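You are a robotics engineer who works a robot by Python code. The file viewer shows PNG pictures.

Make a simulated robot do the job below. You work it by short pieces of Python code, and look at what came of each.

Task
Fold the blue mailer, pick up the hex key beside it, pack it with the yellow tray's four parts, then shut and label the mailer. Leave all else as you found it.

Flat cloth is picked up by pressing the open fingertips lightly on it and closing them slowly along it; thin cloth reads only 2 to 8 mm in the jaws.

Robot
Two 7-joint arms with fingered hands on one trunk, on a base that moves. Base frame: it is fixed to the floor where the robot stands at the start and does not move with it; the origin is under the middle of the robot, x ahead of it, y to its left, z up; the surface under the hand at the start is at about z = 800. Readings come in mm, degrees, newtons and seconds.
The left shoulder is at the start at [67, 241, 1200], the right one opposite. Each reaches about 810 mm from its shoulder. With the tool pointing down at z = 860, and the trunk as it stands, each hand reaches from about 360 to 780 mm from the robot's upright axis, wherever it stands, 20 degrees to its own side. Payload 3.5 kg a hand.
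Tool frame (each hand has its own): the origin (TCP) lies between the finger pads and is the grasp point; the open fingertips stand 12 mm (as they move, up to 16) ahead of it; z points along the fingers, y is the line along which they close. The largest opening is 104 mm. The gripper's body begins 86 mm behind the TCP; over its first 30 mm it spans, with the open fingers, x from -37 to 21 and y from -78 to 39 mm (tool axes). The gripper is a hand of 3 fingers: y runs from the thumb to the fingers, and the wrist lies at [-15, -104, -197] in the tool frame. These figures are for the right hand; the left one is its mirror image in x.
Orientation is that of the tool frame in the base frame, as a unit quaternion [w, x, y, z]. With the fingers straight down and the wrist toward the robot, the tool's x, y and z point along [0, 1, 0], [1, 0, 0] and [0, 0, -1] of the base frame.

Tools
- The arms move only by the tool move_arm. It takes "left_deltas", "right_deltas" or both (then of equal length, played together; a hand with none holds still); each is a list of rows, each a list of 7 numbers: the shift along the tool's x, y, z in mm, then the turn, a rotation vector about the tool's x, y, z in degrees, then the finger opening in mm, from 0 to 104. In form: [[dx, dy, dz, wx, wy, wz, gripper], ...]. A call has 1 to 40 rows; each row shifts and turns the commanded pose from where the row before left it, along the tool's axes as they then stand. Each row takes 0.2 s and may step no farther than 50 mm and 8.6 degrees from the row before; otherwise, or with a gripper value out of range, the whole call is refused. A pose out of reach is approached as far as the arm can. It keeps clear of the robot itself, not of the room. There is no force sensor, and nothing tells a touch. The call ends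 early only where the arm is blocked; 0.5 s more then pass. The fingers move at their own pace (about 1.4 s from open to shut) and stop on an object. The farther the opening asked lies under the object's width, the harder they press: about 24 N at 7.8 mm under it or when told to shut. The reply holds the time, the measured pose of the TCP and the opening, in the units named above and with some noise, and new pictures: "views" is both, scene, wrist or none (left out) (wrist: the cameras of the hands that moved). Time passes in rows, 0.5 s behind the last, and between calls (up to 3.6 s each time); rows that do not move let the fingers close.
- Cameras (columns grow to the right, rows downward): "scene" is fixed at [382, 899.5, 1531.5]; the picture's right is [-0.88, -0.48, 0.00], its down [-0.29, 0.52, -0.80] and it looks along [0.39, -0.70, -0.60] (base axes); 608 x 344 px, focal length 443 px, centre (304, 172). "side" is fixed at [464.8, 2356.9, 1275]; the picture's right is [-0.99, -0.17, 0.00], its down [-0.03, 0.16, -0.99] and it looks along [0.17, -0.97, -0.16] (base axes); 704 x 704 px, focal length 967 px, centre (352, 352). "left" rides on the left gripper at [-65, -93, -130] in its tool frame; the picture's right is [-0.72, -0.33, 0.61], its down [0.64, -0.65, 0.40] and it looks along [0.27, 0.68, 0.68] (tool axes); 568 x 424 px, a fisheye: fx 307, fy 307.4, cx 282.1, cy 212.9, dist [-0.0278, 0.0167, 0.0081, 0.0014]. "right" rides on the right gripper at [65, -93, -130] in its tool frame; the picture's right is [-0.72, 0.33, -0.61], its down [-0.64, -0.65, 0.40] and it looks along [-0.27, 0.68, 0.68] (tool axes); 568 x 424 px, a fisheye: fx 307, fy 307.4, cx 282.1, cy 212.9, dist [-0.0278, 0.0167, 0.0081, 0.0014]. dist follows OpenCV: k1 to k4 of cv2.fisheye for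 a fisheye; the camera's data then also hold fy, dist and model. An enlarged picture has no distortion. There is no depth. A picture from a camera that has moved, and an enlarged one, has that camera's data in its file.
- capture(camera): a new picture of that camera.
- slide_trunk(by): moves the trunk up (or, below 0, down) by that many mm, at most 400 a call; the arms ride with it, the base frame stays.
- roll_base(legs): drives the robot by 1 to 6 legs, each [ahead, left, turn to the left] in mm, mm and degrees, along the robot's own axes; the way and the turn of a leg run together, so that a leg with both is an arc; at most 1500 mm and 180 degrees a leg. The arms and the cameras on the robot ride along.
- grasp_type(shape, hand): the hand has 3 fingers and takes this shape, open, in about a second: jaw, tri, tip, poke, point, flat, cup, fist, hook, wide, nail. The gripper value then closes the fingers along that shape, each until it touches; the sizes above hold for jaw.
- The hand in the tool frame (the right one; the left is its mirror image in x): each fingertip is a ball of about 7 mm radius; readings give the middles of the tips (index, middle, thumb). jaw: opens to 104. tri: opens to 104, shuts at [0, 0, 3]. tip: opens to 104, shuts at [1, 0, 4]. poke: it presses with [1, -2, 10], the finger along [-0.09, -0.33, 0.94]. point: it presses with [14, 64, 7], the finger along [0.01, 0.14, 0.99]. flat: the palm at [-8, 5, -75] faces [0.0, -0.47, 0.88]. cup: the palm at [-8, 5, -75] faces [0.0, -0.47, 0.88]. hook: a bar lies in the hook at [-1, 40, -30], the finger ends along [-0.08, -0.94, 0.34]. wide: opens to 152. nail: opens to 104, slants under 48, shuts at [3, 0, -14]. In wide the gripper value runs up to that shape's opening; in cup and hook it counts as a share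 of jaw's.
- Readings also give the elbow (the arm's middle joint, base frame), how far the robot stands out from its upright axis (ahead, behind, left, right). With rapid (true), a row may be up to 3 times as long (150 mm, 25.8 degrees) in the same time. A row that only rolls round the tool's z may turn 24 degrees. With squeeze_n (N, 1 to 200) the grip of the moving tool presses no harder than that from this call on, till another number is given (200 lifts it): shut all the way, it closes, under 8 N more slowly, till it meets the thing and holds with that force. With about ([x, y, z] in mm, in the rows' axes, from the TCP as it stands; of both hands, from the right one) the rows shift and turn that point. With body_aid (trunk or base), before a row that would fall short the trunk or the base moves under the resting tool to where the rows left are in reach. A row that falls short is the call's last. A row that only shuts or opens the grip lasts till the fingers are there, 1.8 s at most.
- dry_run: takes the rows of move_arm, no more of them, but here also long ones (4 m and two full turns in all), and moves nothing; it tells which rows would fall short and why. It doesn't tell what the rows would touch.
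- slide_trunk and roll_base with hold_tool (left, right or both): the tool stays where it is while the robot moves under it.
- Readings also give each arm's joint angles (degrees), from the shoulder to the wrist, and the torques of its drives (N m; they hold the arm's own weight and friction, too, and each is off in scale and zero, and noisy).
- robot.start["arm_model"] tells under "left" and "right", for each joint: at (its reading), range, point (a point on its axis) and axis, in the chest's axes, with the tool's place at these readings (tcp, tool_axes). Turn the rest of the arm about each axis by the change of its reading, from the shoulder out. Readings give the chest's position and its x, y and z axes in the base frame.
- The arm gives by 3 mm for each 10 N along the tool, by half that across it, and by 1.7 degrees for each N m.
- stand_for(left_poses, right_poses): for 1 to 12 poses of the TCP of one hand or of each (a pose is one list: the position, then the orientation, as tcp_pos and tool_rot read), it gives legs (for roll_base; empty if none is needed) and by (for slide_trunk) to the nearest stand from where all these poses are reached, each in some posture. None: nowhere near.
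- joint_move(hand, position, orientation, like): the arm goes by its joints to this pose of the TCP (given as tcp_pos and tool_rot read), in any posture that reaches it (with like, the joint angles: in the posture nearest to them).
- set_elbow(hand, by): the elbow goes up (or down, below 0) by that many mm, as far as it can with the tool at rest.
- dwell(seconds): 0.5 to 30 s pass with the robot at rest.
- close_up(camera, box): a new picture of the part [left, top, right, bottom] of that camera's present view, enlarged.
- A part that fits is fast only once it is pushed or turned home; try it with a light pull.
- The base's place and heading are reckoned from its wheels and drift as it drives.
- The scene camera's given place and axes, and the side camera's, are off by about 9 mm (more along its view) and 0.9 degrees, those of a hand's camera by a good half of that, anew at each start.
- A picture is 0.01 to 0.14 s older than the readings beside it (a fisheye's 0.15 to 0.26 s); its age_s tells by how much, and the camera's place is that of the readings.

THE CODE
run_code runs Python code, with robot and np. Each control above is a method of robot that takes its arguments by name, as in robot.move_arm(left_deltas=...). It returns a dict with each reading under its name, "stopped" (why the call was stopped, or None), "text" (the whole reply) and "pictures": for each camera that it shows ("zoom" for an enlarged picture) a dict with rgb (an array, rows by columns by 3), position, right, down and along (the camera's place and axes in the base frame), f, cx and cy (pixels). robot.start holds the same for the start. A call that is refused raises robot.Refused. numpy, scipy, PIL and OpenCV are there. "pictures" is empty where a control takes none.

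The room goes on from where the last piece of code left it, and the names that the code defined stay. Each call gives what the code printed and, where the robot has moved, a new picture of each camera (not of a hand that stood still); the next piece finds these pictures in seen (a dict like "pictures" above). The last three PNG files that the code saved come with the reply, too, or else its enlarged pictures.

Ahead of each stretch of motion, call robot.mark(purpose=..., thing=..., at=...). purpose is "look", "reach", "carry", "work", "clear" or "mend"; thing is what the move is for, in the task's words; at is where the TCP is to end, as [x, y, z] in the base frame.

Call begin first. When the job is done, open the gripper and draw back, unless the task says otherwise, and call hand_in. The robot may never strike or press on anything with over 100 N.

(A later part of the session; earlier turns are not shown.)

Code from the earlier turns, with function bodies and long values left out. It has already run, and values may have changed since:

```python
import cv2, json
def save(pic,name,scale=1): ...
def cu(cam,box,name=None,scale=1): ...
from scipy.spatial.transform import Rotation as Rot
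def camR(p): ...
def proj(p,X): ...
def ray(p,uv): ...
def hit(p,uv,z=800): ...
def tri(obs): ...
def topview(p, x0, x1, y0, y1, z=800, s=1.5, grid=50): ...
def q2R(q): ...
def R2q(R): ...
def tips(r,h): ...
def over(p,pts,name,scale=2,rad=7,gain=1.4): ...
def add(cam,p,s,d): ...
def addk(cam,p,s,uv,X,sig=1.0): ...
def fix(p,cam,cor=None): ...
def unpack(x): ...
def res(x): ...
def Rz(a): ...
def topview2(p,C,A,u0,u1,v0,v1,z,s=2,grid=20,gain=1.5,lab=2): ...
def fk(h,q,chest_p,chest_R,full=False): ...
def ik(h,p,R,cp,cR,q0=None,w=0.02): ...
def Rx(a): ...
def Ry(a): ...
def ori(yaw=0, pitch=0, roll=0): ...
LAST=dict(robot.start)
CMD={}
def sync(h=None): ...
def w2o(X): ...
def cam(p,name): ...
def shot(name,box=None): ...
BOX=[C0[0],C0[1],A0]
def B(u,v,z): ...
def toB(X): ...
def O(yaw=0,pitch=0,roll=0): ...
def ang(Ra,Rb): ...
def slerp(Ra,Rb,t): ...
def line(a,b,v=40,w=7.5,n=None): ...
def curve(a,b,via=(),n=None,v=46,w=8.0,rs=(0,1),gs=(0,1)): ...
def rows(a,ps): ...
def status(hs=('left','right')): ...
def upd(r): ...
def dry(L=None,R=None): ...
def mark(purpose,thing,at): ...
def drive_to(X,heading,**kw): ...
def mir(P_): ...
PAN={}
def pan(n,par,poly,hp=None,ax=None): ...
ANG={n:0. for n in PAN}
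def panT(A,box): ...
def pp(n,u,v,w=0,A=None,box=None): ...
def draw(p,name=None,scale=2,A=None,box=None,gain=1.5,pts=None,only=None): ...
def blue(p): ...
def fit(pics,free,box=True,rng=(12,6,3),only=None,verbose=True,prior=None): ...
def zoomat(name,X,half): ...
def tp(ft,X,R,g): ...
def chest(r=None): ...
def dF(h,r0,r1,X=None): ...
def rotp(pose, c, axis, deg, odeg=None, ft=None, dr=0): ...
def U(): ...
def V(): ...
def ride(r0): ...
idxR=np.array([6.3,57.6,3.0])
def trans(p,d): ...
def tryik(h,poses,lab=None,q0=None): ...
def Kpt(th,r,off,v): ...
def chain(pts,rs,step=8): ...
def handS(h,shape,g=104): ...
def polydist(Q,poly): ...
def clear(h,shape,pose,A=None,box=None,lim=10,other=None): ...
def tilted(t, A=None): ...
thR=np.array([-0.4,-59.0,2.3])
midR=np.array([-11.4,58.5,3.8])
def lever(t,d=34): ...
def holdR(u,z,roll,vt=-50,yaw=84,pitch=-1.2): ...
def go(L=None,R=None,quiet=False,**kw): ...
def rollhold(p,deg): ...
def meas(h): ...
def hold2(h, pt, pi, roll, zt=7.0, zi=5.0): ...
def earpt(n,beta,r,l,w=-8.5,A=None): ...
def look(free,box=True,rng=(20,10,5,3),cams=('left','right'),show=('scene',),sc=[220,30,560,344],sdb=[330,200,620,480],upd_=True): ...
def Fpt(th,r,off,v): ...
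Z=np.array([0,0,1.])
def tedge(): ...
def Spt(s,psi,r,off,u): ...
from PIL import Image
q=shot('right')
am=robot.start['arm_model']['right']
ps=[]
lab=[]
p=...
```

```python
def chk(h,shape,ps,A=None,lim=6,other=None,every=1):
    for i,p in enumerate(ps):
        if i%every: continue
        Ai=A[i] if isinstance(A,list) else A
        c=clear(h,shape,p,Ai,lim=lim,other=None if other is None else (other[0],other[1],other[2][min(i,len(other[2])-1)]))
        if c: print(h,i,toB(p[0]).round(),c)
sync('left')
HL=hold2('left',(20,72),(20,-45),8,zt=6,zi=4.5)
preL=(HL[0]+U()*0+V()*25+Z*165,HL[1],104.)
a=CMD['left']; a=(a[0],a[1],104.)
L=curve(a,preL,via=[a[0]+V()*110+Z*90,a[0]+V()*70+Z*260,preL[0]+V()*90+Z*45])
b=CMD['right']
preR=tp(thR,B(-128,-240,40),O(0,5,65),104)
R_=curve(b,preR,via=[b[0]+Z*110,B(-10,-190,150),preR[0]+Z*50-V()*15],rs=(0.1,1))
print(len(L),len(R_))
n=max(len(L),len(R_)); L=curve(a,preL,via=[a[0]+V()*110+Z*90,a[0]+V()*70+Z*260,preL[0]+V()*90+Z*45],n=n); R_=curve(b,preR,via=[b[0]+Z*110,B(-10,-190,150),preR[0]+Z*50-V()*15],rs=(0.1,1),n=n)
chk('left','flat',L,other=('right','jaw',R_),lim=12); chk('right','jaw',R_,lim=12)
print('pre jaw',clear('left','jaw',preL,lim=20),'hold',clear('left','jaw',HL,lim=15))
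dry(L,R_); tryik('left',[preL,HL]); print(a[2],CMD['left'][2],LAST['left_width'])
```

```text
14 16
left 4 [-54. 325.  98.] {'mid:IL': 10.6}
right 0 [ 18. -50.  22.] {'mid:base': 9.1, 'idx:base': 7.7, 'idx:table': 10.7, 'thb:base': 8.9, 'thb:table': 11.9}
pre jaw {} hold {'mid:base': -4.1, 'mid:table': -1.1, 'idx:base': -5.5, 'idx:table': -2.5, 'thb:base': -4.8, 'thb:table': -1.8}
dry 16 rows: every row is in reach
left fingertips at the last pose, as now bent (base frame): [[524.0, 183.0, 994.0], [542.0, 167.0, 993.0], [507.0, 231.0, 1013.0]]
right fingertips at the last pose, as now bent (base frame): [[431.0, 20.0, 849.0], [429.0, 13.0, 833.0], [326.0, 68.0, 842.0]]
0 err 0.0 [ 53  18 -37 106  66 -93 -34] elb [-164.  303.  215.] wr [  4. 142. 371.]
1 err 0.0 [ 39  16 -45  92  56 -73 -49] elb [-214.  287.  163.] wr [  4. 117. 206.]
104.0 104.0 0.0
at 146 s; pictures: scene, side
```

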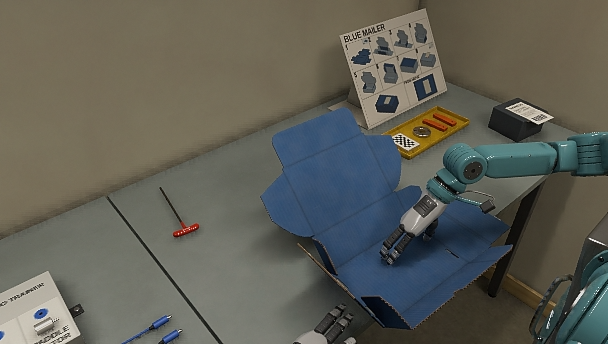

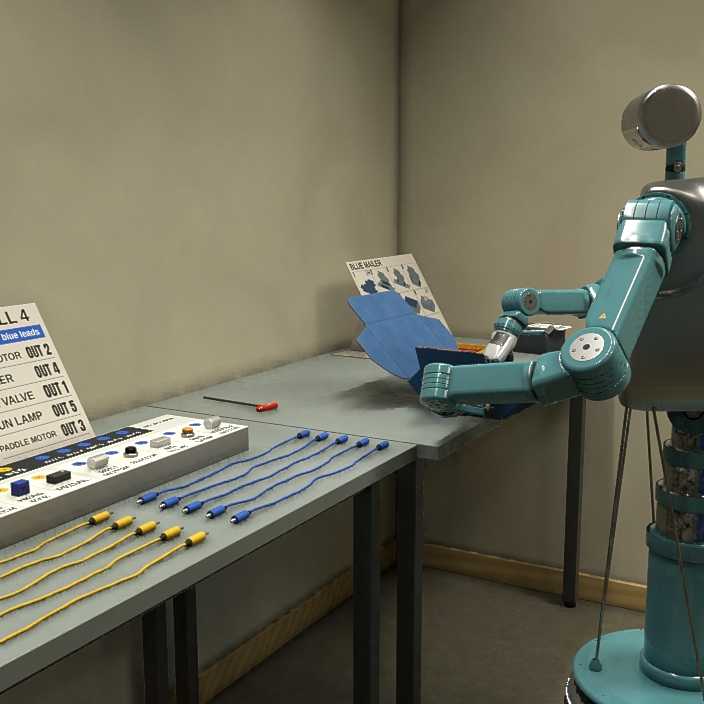

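```python
HL=hold2('left',(20,55),(20,-62),8,zt=6,zi=4.5)
preL=(HL[0]+V()*30+Z*165,HL[1],104.)
L=curve(a,preL,via=[a[0]+V()*115+Z*85,a[0]+V()*75+Z*260,preL[0]+V()*90+Z*45],n=16)
chk('left','flat',L,other=('right','jaw',R_),lim=10)
mark('reach','blue mailer (hold its base, reach its right ears)',preL[0])
go(L,R_)
upd(robot.grasp_type(shape='jaw',hand='left')); r=upd(robot.grasp_type(shape='wide',hand='right')); print(r['text']); status()
```

```text
left tcp [ 23.59  27.25 174.5 ] dev [1.   1.19 1.21] rot 0.2 w 0.0 flat tipsB [[15.1, -69.0, 196.7], [37.7, -77.6, 195.9], [-19.0, -32.5, 215.4]]
   q [60.5, 23.1, -48.1, 105.5, 71.5, -83.5, -29.8] tq [15.19, 0.63, 3.48, 3.02, 0.34, 0.94, 0.07] elb [-151.  328.  247.] ft [[-10.8, 95.6, -23.9], [11.0, 105.5, -20.0], [-39.7, 57.2, -47.0]]
right tcp [ -67.16 -245.04   43.3 ] dev [ 2.26  1.53 -0.2 ] rot 0.7 w 101.2 jaw tipsB [[-9.3, -243.9, 49.2], [-8.3, -250.3, 33.3], [-126.5, -239.0, 41.5]]
   q [-30.1, 53.1, -2.8, 113.7, 141.5, -18.2, -34.3] tq [0.19, 7.63, 3.21, 3.17, 0.26, -0.18, 0.16] elb [-417. -516.  238.] ft [[6.3, 57.7, 3.1], [-10.8, 58.8, 4.2], [0.4, -59.6, 1.5]]
NOTE: ["left joints allow a turn about the tool's z of: [160.0, -90.0]", "right joints allow a turn about the tool's z of: [30.0, -170.0]"]
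t: 151.5
left_tcp_pos: [565.2, 259.6, 974.0]
left_tool_rot: [0.013, 0.984, -0.165, 0.07]
left_width: 100.8
left_shape: jaw
left_fingertips: [[-5.7, 58.7, 2.6], [10.7, 60.9, 3.2], [-0.2, -59.8, 1.9]]
left_joint angles: [60.5, 23.2, -48.0, 105.6, 71.5, -83.4, -29.9]
left_joint torques: [15.85, 0.07, 3.15, 2.65, 0.27, 0.77, 0.12]
left_elbow: [520.3, 602.3, 1044.5]
right_tcp_pos: [377.4, 42.0, 842.9]
right_tool_rot: [-0.271, 0.714, 0.451, 0.462]
right_width: 151.1
right_shape: wide
right_fingertips: [[6.1, 81.1, -14.6], [-11.2, 79.8, -11.4], [2.6, -83.2, -13.8]]
right_joint angles: [-30.0, 53.3, -2.8, 113.8, 141.4, -18.2, -34.3]
right_joint torques: [0.73, 7.11, 3.42, 2.92, 0.38, -0.26, 0.17]
right_elbow: [-49.6, -75.4, 1039.2]
trunk travel left (down, up): [-297.0, 457.0]
robot x, y, heading: [121.9, 376.0, -17.9]
stands out: [500.0, 240.0, 411.0, 556.0]
chest position: [164.7, 360.7, 1203.9]
chest axes: [[0.9426, -0.3081, -0.129], [0.3107, 0.9505, 0.0], [0.1226, -0.0401, 0.9916]]
left tcp [ 23.79  27.55 174.5 ] dev [1.21 1.49 1.21] rot 0.2 w 100.8 jaw tipsB [[21.9, -31.4, 171.3], [38.3, -32.6, 173.0], [20.4, 87.2, 172.4]]
   q [60.5, 23.2, -48.0, 105.6, 71.5, -83.4, -29.9] tq [15.85, 0.07, 3.15, 2.65, 0.27, 0.77, 0.12] elb [-148.  327.  245.] ft [[-5.7, 58.7, 2.6], [10.7, 60.9, 3.2], [-0.2, -59.8, 1.9]]
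right tcp [ -67.13 -245.13   43.4 ] dev [ 2.3   1.44 -0.1 ] rot 0.6 w 151.1 wide tipsB [[12.6, -261.6, 57.6], [11.5, -266.0, 40.5], [-151.1, -250.4, 49.2]]
   q [-30.0, 53.3, -2.8, 113.8, 141.4, -18.2, -34.3] tq [0.73, 7.11, 3.42, 2.92, 0.38, -0.26, 0.17] elb [-417. -516.  240.] ft [[6.1, 81.1, -14.6], [-11.2, 79.8, -11.4], [2.6, -83.2, -13.8]]
at 152 s; pictures: scene, right, left, side
```

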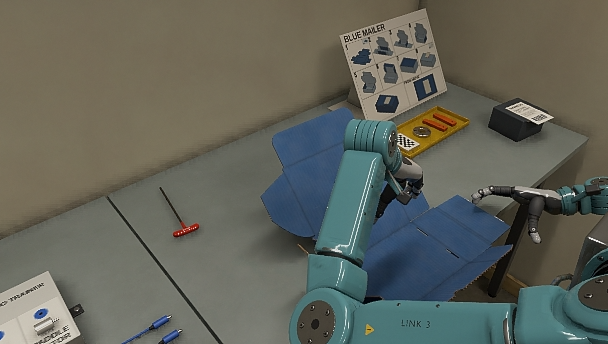

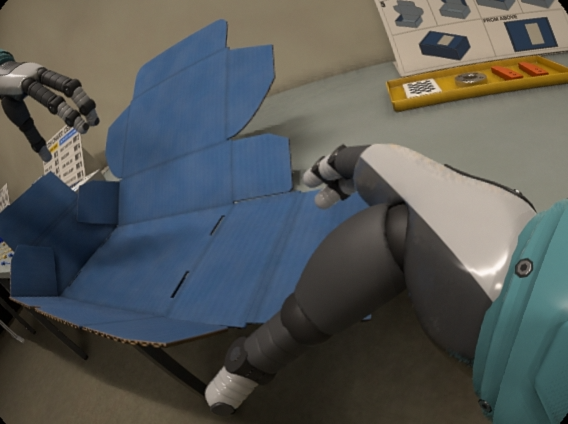

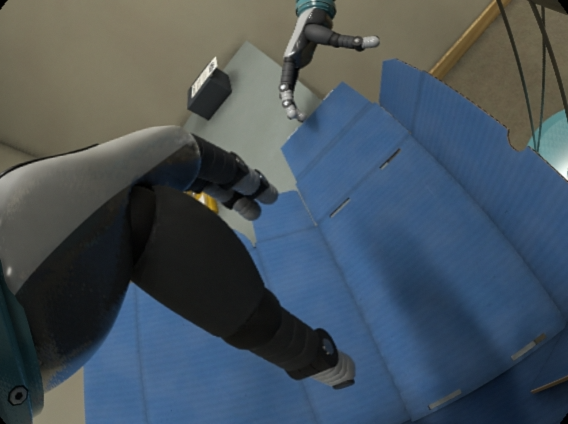

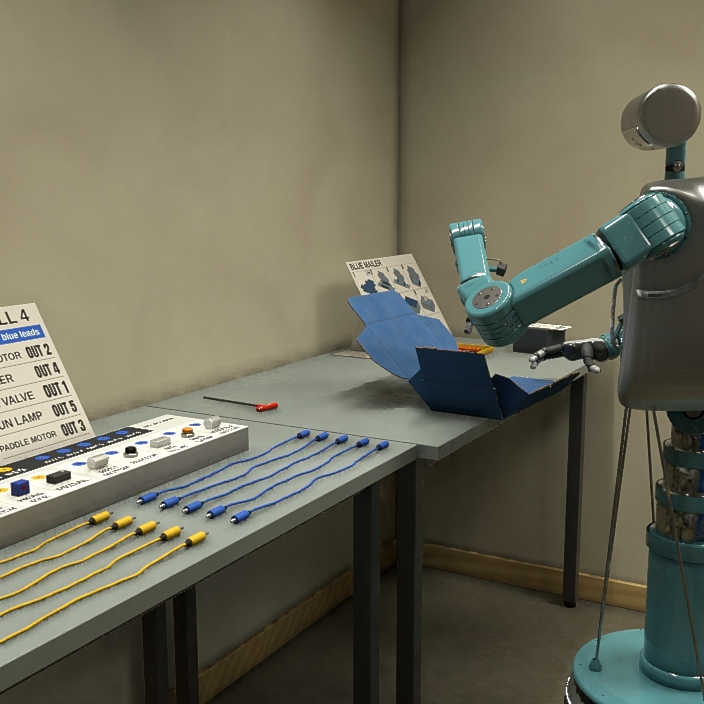

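```python
pics=look(['F','K','SL','lid'],show=('left','right'),rng=(10,5,3))
def handview(p,h,plane_x=0,ext=(-130,130,-200,30),s=4):
    P=np.array(LAST[h+'_tcp_pos']); R=q2R(LAST[h+'_tool_rot'])
    ys=np.arange(ext[0],ext[1],1/s); zs=np.arange(ext[3],ext[2],-1/s); Y,Z_=np.meshgrid(ys,zs)
    X=P+np.c_[np.full(Y.size,plane_x),Y.ravel(),Z_.ravel()]@R.T
    uv=proj(p,X).astype(np.float32)-0.5
    im=cv2.remap(p['rgb'],uv[:,0].reshape(Y.shape),uv[:,1].reshape(Y.shape),cv2.INTER_CUBIC)
    for y in range(-120,130,20): 
        c=int((y-ext[0])*s); cv2.line(im,(c,0),(c,im.shape[0]),(255,255,0),1); cv2.putText(im,str(y),(c+2,12),0,0.4,(255,255,0))
    for z in range(-200,30,20):
        c=int((ext[3]-z)*s); cv2.line(im,(0,c),(im.shape[1],c),(255,255,0),1); cv2.putText(im,str(z),(2,c-2),0,0.4,(255,255,0))
    for t in LAST[h+'_fingertips']: cv2.circle(im,(int((t[1]-ext[0])*s),int((ext[3]-t[2])*s)),int(7*s),(255,0,0),1)
    return im
import cv2
pz=zoomat('left',np.array(LAST['right_tcp_pos'])+q2R(LAST['right_tool_rot'])@np.array([0,0,-50.]),80)
Image.fromarray(handview(pz,'right')).save('c.png')
```

```text
fit n 879 med res 0.65 box [531.63 245.22 -22.23] d [-1.79  1.48] 0.12 {'F': np.float64(46.7), 'K': np.float64(44.8), 'SL': np.float64(60.8), 'lid': np.float64(-1.0)}
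at 152 s; pictures: a.png, b.png, c.png
```

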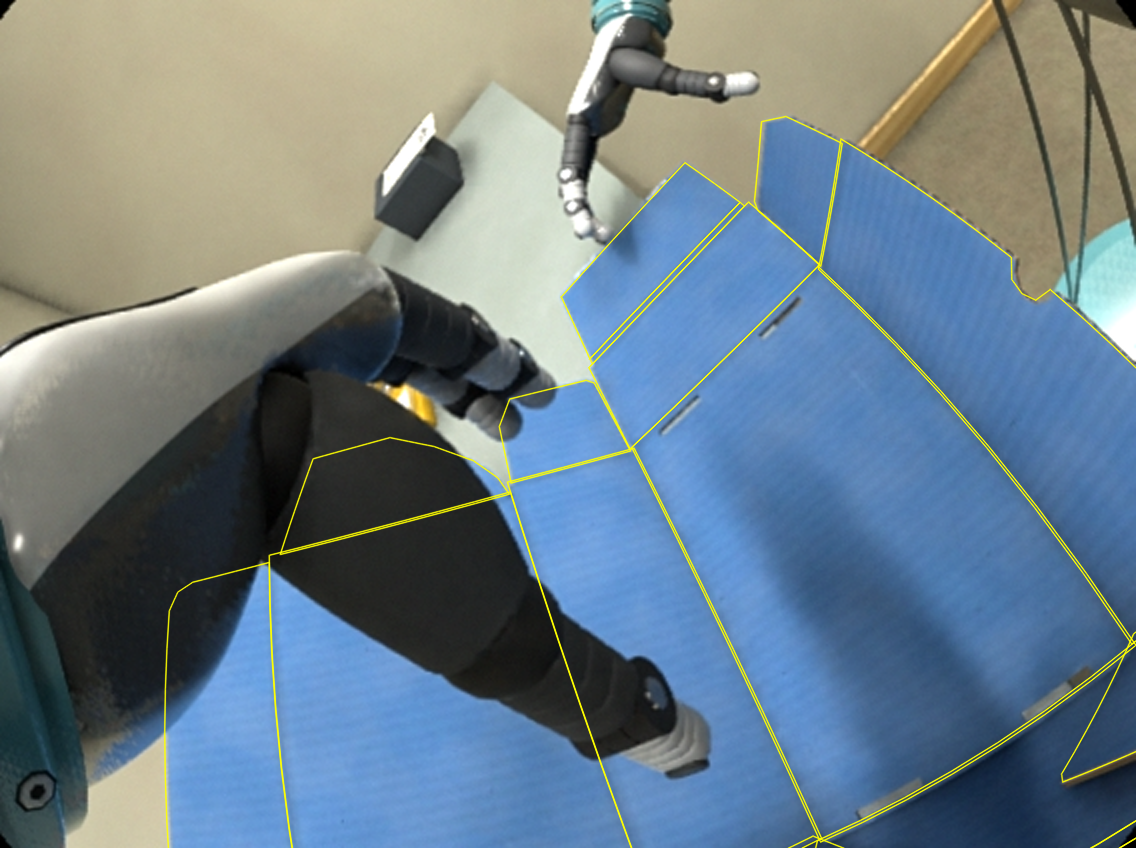

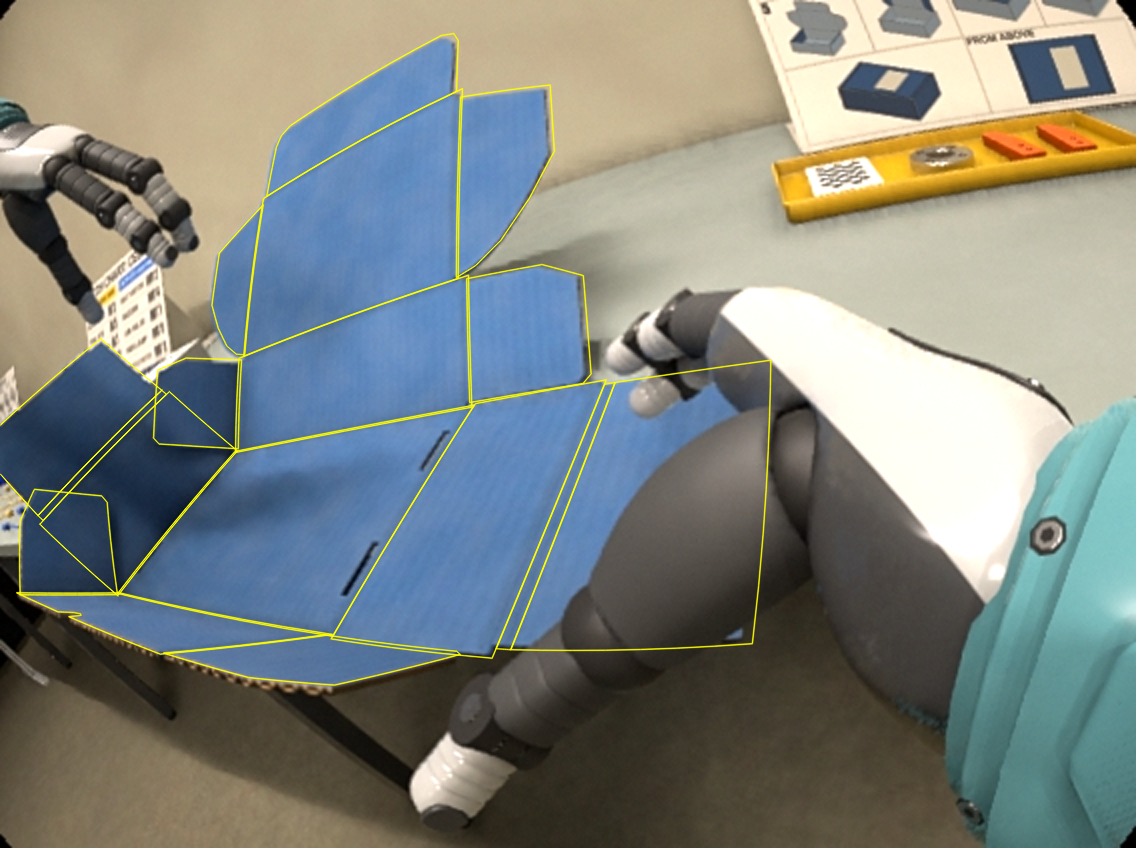

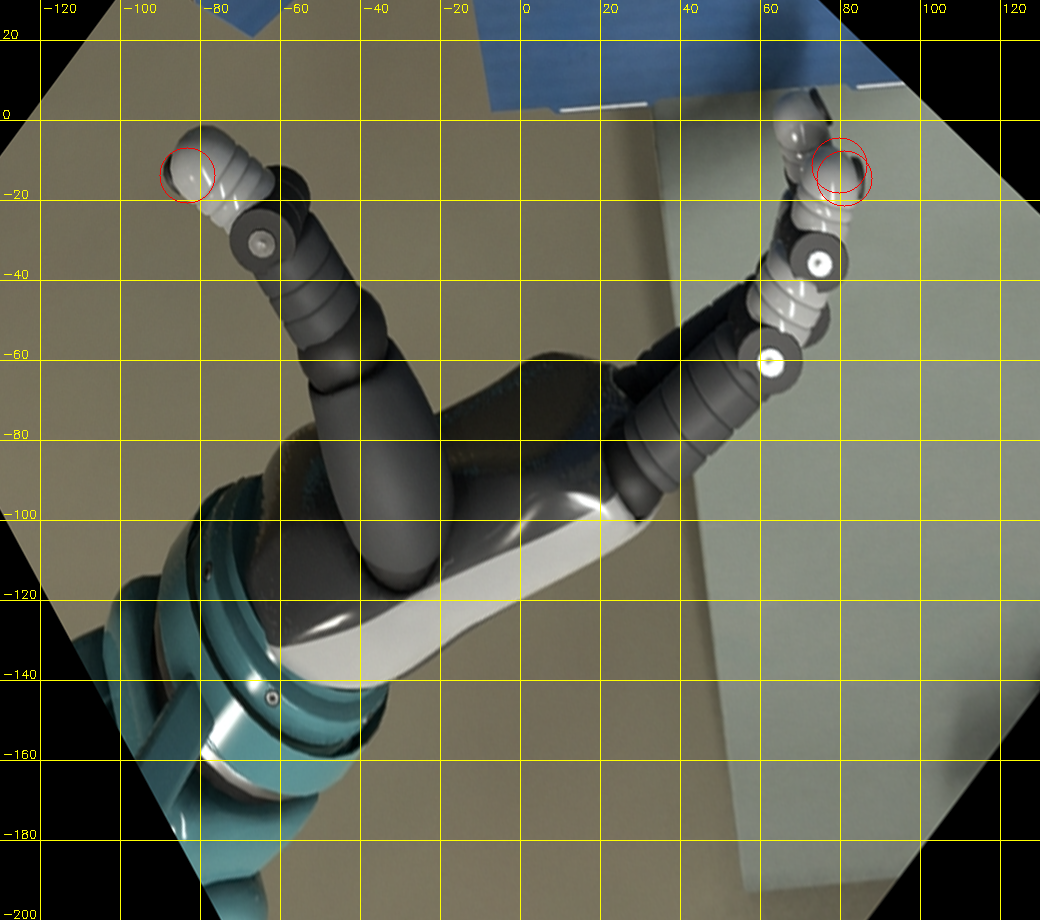

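```python
_handS0=handS
def digits(g):
    # joint points (left-hand axes) of middle, index, thumb for opening g (jaw up to 104, wide beyond)
    J0={'mid':[(11,31,-77),(11,33,-30),(11,19,-6),(11,7,4)],'idx':[(-10,27,-77),(-7,25,-32),(-6,15,-10),(-6,7,4)],'thb':[(0,-31,-90),(0,-25,-47),(0,-15,-15),(0,-8,3)]}
    J1={'mid':[(11,31,-77),(11,60,-42),(11,64,-15),(11,59,4)],'idx':[(-10,27,-77),(-7,53,-42),(-6,60,-17),(-6,58,3)],'thb':[(0,-31,-90),(0,-43,-50),(0,-52,-17),(0,-59,2)]}
    J2={'mid':[(11,31,-77),(11,66,-55),(11,76,-31),(11,80,-11.5)],'idx':[(-10,27,-82),(-7,63,-58),(-6,75,-35),(-6,81,-14.5)],'thb':[(0,-31,-95),(-1,-46,-56),(-2,-64,-28),(-2.6,-83,-14)]}
    a,b,k=(J0,J1,g/104.) if g<=104 else (J1,J2,(g-104)/48.)
    return {n:np.array(a[n],float)*(1-k)+np.array(b[n],float)*k for n in a}
def handS(h,shape,g=104):
    if shape=='flat': return _handS0(h,shape,g)
    S=_handS0('left','jaw',104); D=digits(g)
    S['mid']=np.array(chain([tuple(p) for p in D['mid']],[9,8,7.5,7])); S['idx']=np.array(chain([tuple(p) for p in D['idx']],[9,8,7.5,7])); S['thb']=np.array(chain([tuple(p) for p in D['thb']],[16,11,9,8]))
    if h=='right':
        for v in S.values(): v[:,0]*=-1
    return S
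def dg(h,n,j,g):
    P=digits(g)[n]; i=min(int(j),2); p=P[i]+(P[i+1]-P[i])*(j-i)
    return p*[(-1 if h=='right' else 1),1,1]
def path(keys,v=40,w=7.5,a=None):
    out=[]; 
    for k in keys:
        if a is not None: out+=line(a,k,v,w)
        else: out.append(k)
        a=k
    return out
HL=hold2('left',(-20,72),(38,-30),8,zt=6,zi=4.5)
q=tryik('left',[HL]); pts=fk('left',q,*chest(),True)[2]
seg=np.linspace(pts[3],pts[5],30); print('forearm-corner',min(np.linalg.norm(seg-pp('IL',-76,300),axis=1)))
Aup=dict(ANG,K=90,F=90); print(clear('left','jaw',HL,lim=20),clear('left','jaw',HL,Aup,lim=20))
sync('left'); L=curve(CMD['left'],HL,via=[HL[0]+Z*90,HL[0]+Z*25],rs=(0,0.7),n=9)
G=80; Rr=O(0,5,65); Rr2=O(0,5,72)
bs=[-10,10,30,50,70,90,105,120,135]; rs_=[60,60,60,60,58,54,47,39,31]; ls=[60,62,62,62,62,62,62,62,62]
Fs=[tp(dg('right','thb',3,G),earpt('FER',b_,r_,l_,-9.5),slerp(Rr,Rr2,i/8),G) for i,(b_,r_,l_) in enumerate(zip(bs,rs_,ls))]
Ks=[tp(dg('right','idx',3,G),earpt('KER',b_,r_,l_,-8.5),slerp(Rr,Rr2,i/8),G) for i,(b_,r_,l_) in enumerate(zip(bs,rs_,ls))]
for nm,S in(('FER',Fs),('KER',Ks)):
    for b_,p in zip(bs,S): print(nm,b_,toB(p[0]).round(),clear('right','wide',p,dict(ANG,**{'FER':73 if nm=='KER' else 0,nm:max(b_,0)}),lim=6,other=('left','jaw',HL)))
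CMD['right']=(CMD['right'][0],CMD['right'][1],152.)
```

```text
0 err 0.0 [ 35  22 -52 106  32 -68  -7] elb [-237.  311.  155.] wr [-56. 103. 206.]
forearm-corner 69.33893273841728
{'mid:base': -4.1, 'mid:table': -1.1, 'idx:base': -5.5, 'idx:table': -2.5, 'thb:base': -4.8, 'thb:table': -1.8} {'mid:base': -4.1, 'mid:K': 19.0, 'mid:table': -1.1, 'idx:base': -5.5, 'idx:table': -2.5, 'thb:base': -4.8, 'thb:table': -1.8}
FER -10 [ -90. -190.   34.] {'thb:FER': 0.6}
FER 10 [ -75. -195.   49.] {'thb:FER': -3.6}
FER 30 [ -59. -191.   63.] {'thb:FER': -0.0}
FER 50 [ -46. -180.   76.] {'thb:FER': -0.0}
FER 70 [ -34. -163.   84.] {'thb:FER': -0.0}
FER 90 [ -27. -142.   86.] {'thb:FER': -0.0}
FER 105 [ -22. -126.   81.] {'thb:FER': -0.0}
FER 120 [ -19. -110.   72.] {'thb:FER': -0.0}
FER 135 [-19. -96.  61.] {'thb:FER': 0.0}
KER -10 [  91. -186.   25.] {'idx:KER': 3.2}
KER 10 [  76. -191.   40.] {'idx:KER': -0.8}
KER 30 [  61. -187.   55.] {'idx:KER': -0.0}
KER 50 [  48. -175.   68.] {'idx:KER': -0.0}
KER 70 [  37. -158.   76.] {'idx:KER': -0.0}
KER 90 [  30. -137.   78.] {'mid:KER': 5.3, 'idx:KER': 0.0}
KER 105 [  25. -120.   73.] {'mid:KER': 1.8, 'idx:KER': -0.0}
KER 120 [  22. -105.   64.] {'mid:KER': -1.9, 'idx:KER': 0.0}
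KER 135 [ 22. -90.  53.] {'mid:KER': -5.4, 'idx:KER': -0.0}
at 152 s; pictures: none, as the robot has not moved
```

```python
r0=LAST
a=CMD['right']
F0=(Fs[0][0]-V()*32,Fs[0][1],G)
R_=curve(a,Fs[0],via=[F0[0]-V()*10,F0[0]],n=len(L),gs=(0,0.7))
chk('right','wide',R_,lim=4); chk('left','jaw',L[:-2],lim=8)
mark('reach','blue mailer (base and right front ear)',Fs[0][0])
dry(L,R_); go(L,R_)
print('F left',dF('left',r0,LAST))
Ks=[tp(dg('right','idx' if b_<100 else 'mid',3,G),earpt('KER',b_,r_-(0 if b_<100 else 6),l_,-8.5),slerp(Rr,Rr2,i/8),G) for i,(b_,r_,l_) in enumerate(zip(bs,rs_,ls))]
out=(B(-20,-172,84),Rr2,G)
K0=(Ks[0][0]-V()*38+Z*4,Ks[0][1],G)
S=Fs[1:]+[Fs[-1]]+line(Fs[-1],Fs[5],v=25)+curve(Fs[5],K0,via=[Fs[5][0]-V()*70,K0[0]-V()*25+Z*35-U()*30],v=35)
chk('right','wide',S[-6:],dict(ANG,FER=73),lim=6)
mark('work','blue mailer (fold the right front ear in)',Fs[-1][0])
dry(None,S); go(None,S)
ANG['FER']=73
pics=look(['F','K','FER'],show=('left','right'),rng=(15,8,4,3))
```

```text
right 7 [ -90. -197.   34.] {'thb:FER': 3.1}
right 8 [ -90. -190.   34.] {'thb:FER': 0.6}
dry 9 rows: every row is in reach
left fingertips at the last pose, as now bent (base frame): [[555.0, 201.0, 802.0], [572.0, 203.0, 804.0], [539.0, 319.0, 803.0]]
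right fingertips at the last pose, as now bent (base frame): [[446.0, 57.0, 847.0], [443.0, 54.0, 831.0], [298.0, 129.0, 839.0]]
left tcp [12.49 18.8  11.6 ] dev [ 1.1  -3.24  3.31] rot 1.3 w 100.9 jaw tipsB [[39.9, -33.4, 9.6], [53.7, -23.1, 10.6], [-19.5, 69.4, 9.8]]
   q [37.8, 23.6, -55.3, 106.8, 33.0, -64.8, -3.9] tq [5.98, 2.79, 0.9, -0.48, -0.16, -0.89, 0.02] elb [-227.  323.  165.] ft [[-5.7, 58.7, 2.6], [11.5, 57.5, 4.1], [0.5, -59.9, 0.5]]
right tcp [ -88.16 -189.57   33.1 ] dev [ 2.03  0.61 -1.18] rot 0.6 w 78.9 wide tipsB [[-40.3, -186.7, 38.9], [-41.3, -194.3, 23.1], [-135.2, -183.9, 30.5]]
   q [-27.0, 50.6, -13.7, 119.0, 135.2, -8.3, -34.0] tq [0.41, 6.17, 2.6, 3.71, 0.17, -0.28, 0.22] elb [-417. -505.  223.] ft [[6.6, 47.7, 4.0], [-10.9, 46.7, 3.8], [-0.1, -47.4, 2.4]]
NOTE: ["left joints allow a turn about the tool's z of: [180.0, -80.0]", "right joints allow a turn about the tool's z of: [30.0, -180.0]"]
F left [0. 0. 0.]
dry 19 rows: every row is in reach
right fingertips at the last pose, as now bent (base frame): [[577.0, -13.0, 832.0], [574.0, -19.0, 817.0], [491.0, 27.0, 824.0]]
right tcp [  92.71 -222.92   27.1 ] dev [ 1.74  1.5  -1.58] rot 0.6 w 79.4 wide tipsB [[140.6, -220.3, 32.6], [139.4, -227.8, 16.8], [45.7, -217.0, 24.8]]
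   q [16.8, 49.4, -33.8, 86.9, 133.9, -20.3, -19.0] tq [6.78, 7.79, 4.41, 2.61, 0.23, 0.04, 0.26] elb [-271. -483.  197.] ft [[6.6, 47.7, 4.0], [-10.9, 46.7, 3.8], [-0.1, -47.4, 2.4]]
NOTE: ["right joints allow a turn about the tool's z of: [10.0, -70.0]"]
fit n 919 med res 0.99 box [533.95 245.87 -22.09] d [1.9  1.47] 0.15 {'F': np.float64(52.3), 'K': np.float64(44.8), 'FER': np.float64(156.1)}
at 159 s; pictures: scene, right, left, side, a.png, b.png
```

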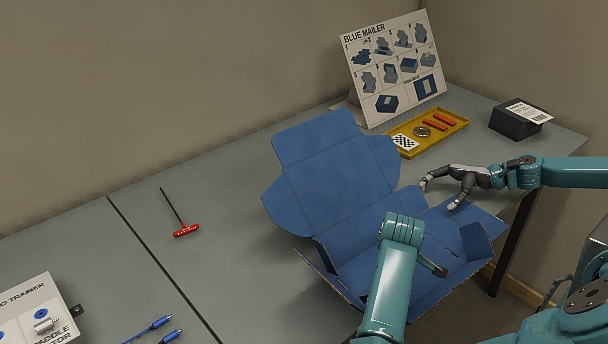

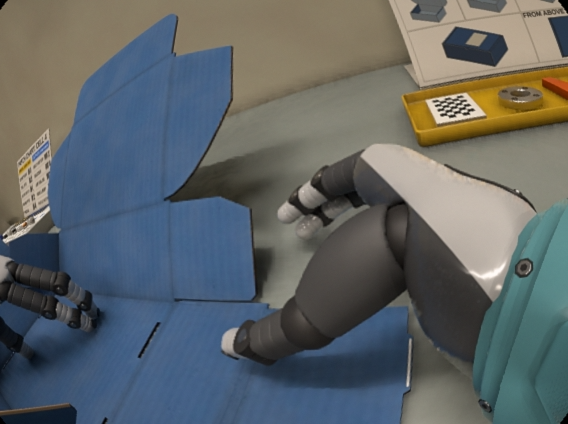

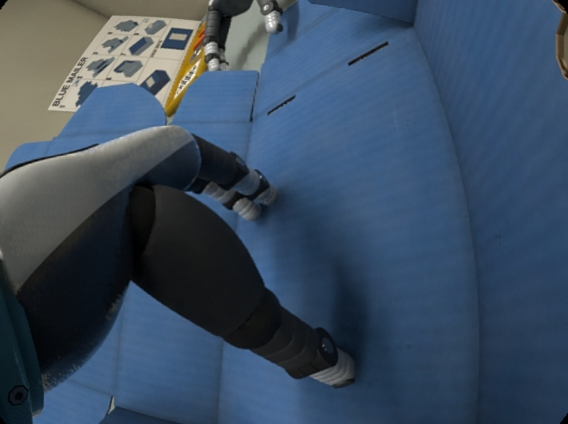

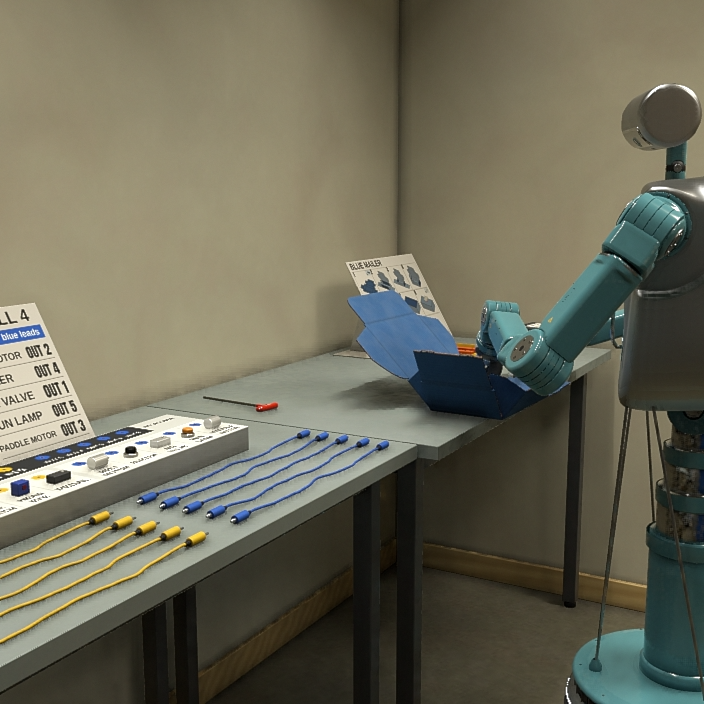

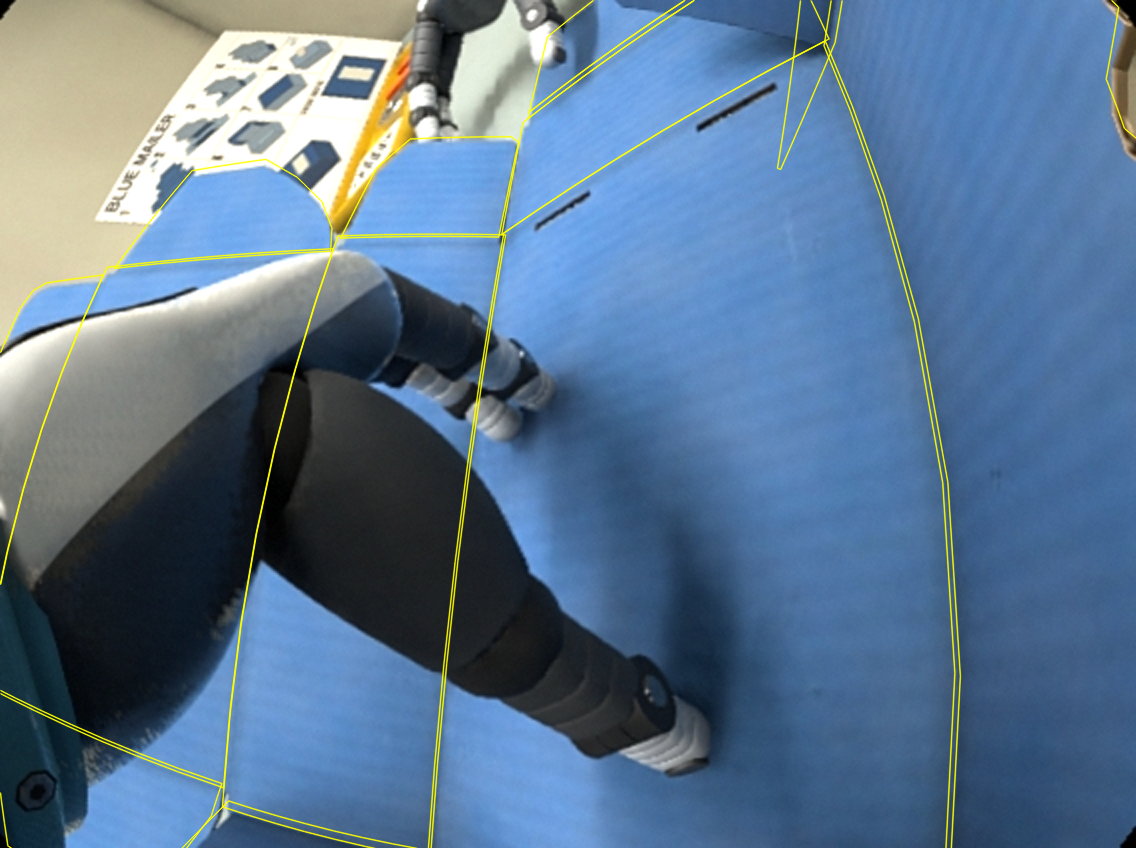

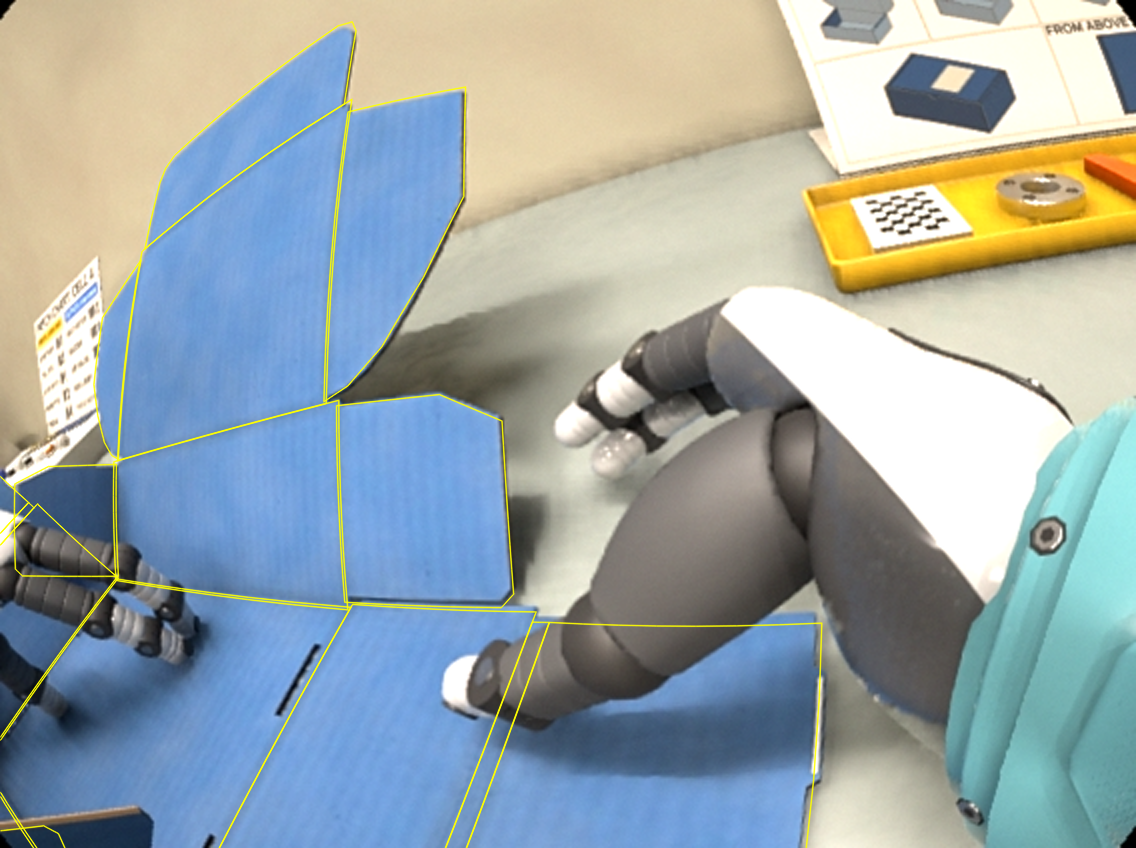

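```python
ANG['FER']=70
a=CMD['right']
Rq=O(0,0,88)@Rot.from_rotvec([0,0,np.radians(0)]).as_matrix()
def Oq(tau=3,pitch=0,lift=0):
    # horizontal hand pointing left; lift>0 raises the thumb side
    return Rot.from_rotvec(V()*np.radians(lift)).as_matrix()@O(0,pitch,90-tau)
top=tp(dg('right','mid',2.2,152),B(108,-152,118),Oq(3,0,2),152)
print('top',toB(top[0]),toB(top[0]+top[1]@dg('right','thb',3,152)),clear('right','wide',top,dict(ANG,KER=70),lim=15,other=('left','jaw',HL)))
S=line(a,Ks[0],v=22)+Ks[1:]+[Ks[-1]]+line(Ks[-1],Ks[5],v=25)
T=curve(Ks[5],top,via=[Ks[5][0]-V()*45+Z*10,Ks[5][0]-V()*35+Z*55],gs=(0.35,1),n=9)
chk('right','wide',T,dict(ANG,KER=70),lim=8,other=('left','jaw',[HL]))
mark('work','blue mailer (fold the right back ear in)',Ks[-1][0])
dry(None,S+T)
```

```text
top [  31.58 -124.36  130.24] [ -51.25 -138.21  136.46] {}
right 0 [  28. -148.   81.] {'mid:KER': -4.1, 'idx:KER': -5.1}
right 1 [  28. -157.   86.] {'mid:KER': 2.9, 'idx:KER': -5.2}
right 2 [  28. -164.   94.] {'mid:KER': 7.0, 'idx:KER': 1.2}
right 4 [  28. -165.  113.] {'mid:KER': 7.0}
dry 23 rows: every row is in reach
right fingertips at the last pose, as now bent (base frame): [[564.0, 105.0, 932.0], [563.0, 104.0, 915.0], [475.0, 139.0, 931.0]]
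at 159 s; pictures: scene, side
```

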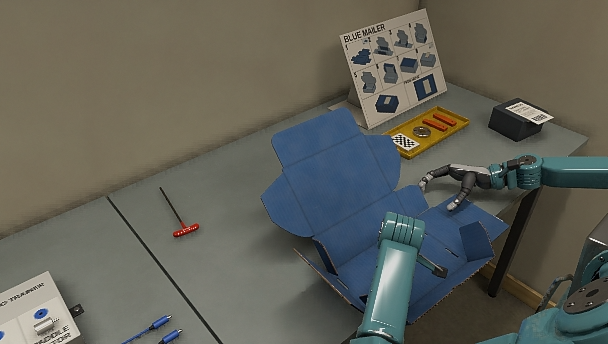

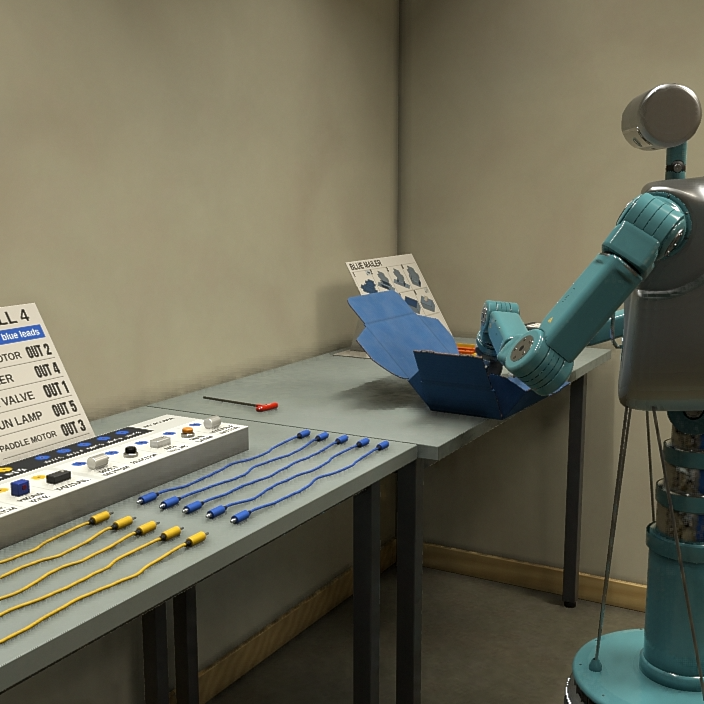

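```python
go(None,S+T)
ANG['KER']=70
pics=look(['F','K','lid'],show=('left','right','scene'),rng=(12,6,3),sc=[330,120,560,300])
```

```text
right tcp [  34.32 -124.07  128.8 ] dev [ 2.74  0.3  -1.44] rot 0.7 w 144.9 wide tipsB [[113.0, -134.1, 131.7], [113.1, -135.0, 114.4], [-47.3, -135.7, 134.5]]
   q [9.6, 45.1, -29.7, 106.7, 134.4, -16.5, -6.2] tq [5.23, 6.42, 4.37, 3.86, 0.23, 0.01, 0.06] elb [-301. -473.  180.] ft [[5.9, 78.5, -10.4], [-11.4, 79.4, -10.3], [1.3, -81.8, -11.8]]
NOTE: ["right joints allow a turn about the tool's z of: [20.0, -150.0]"]
fit n 331 med res 1.89 box [533.67 257.06 -21.8 ] d [-4.47 10.27] 0.29 {'F': np.float64(52.1), 'K': np.float64(50.4), 'lid': np.float64(-9.3)}
at 166 s; pictures: scene, right, side, a.png, b.png, c.png
```

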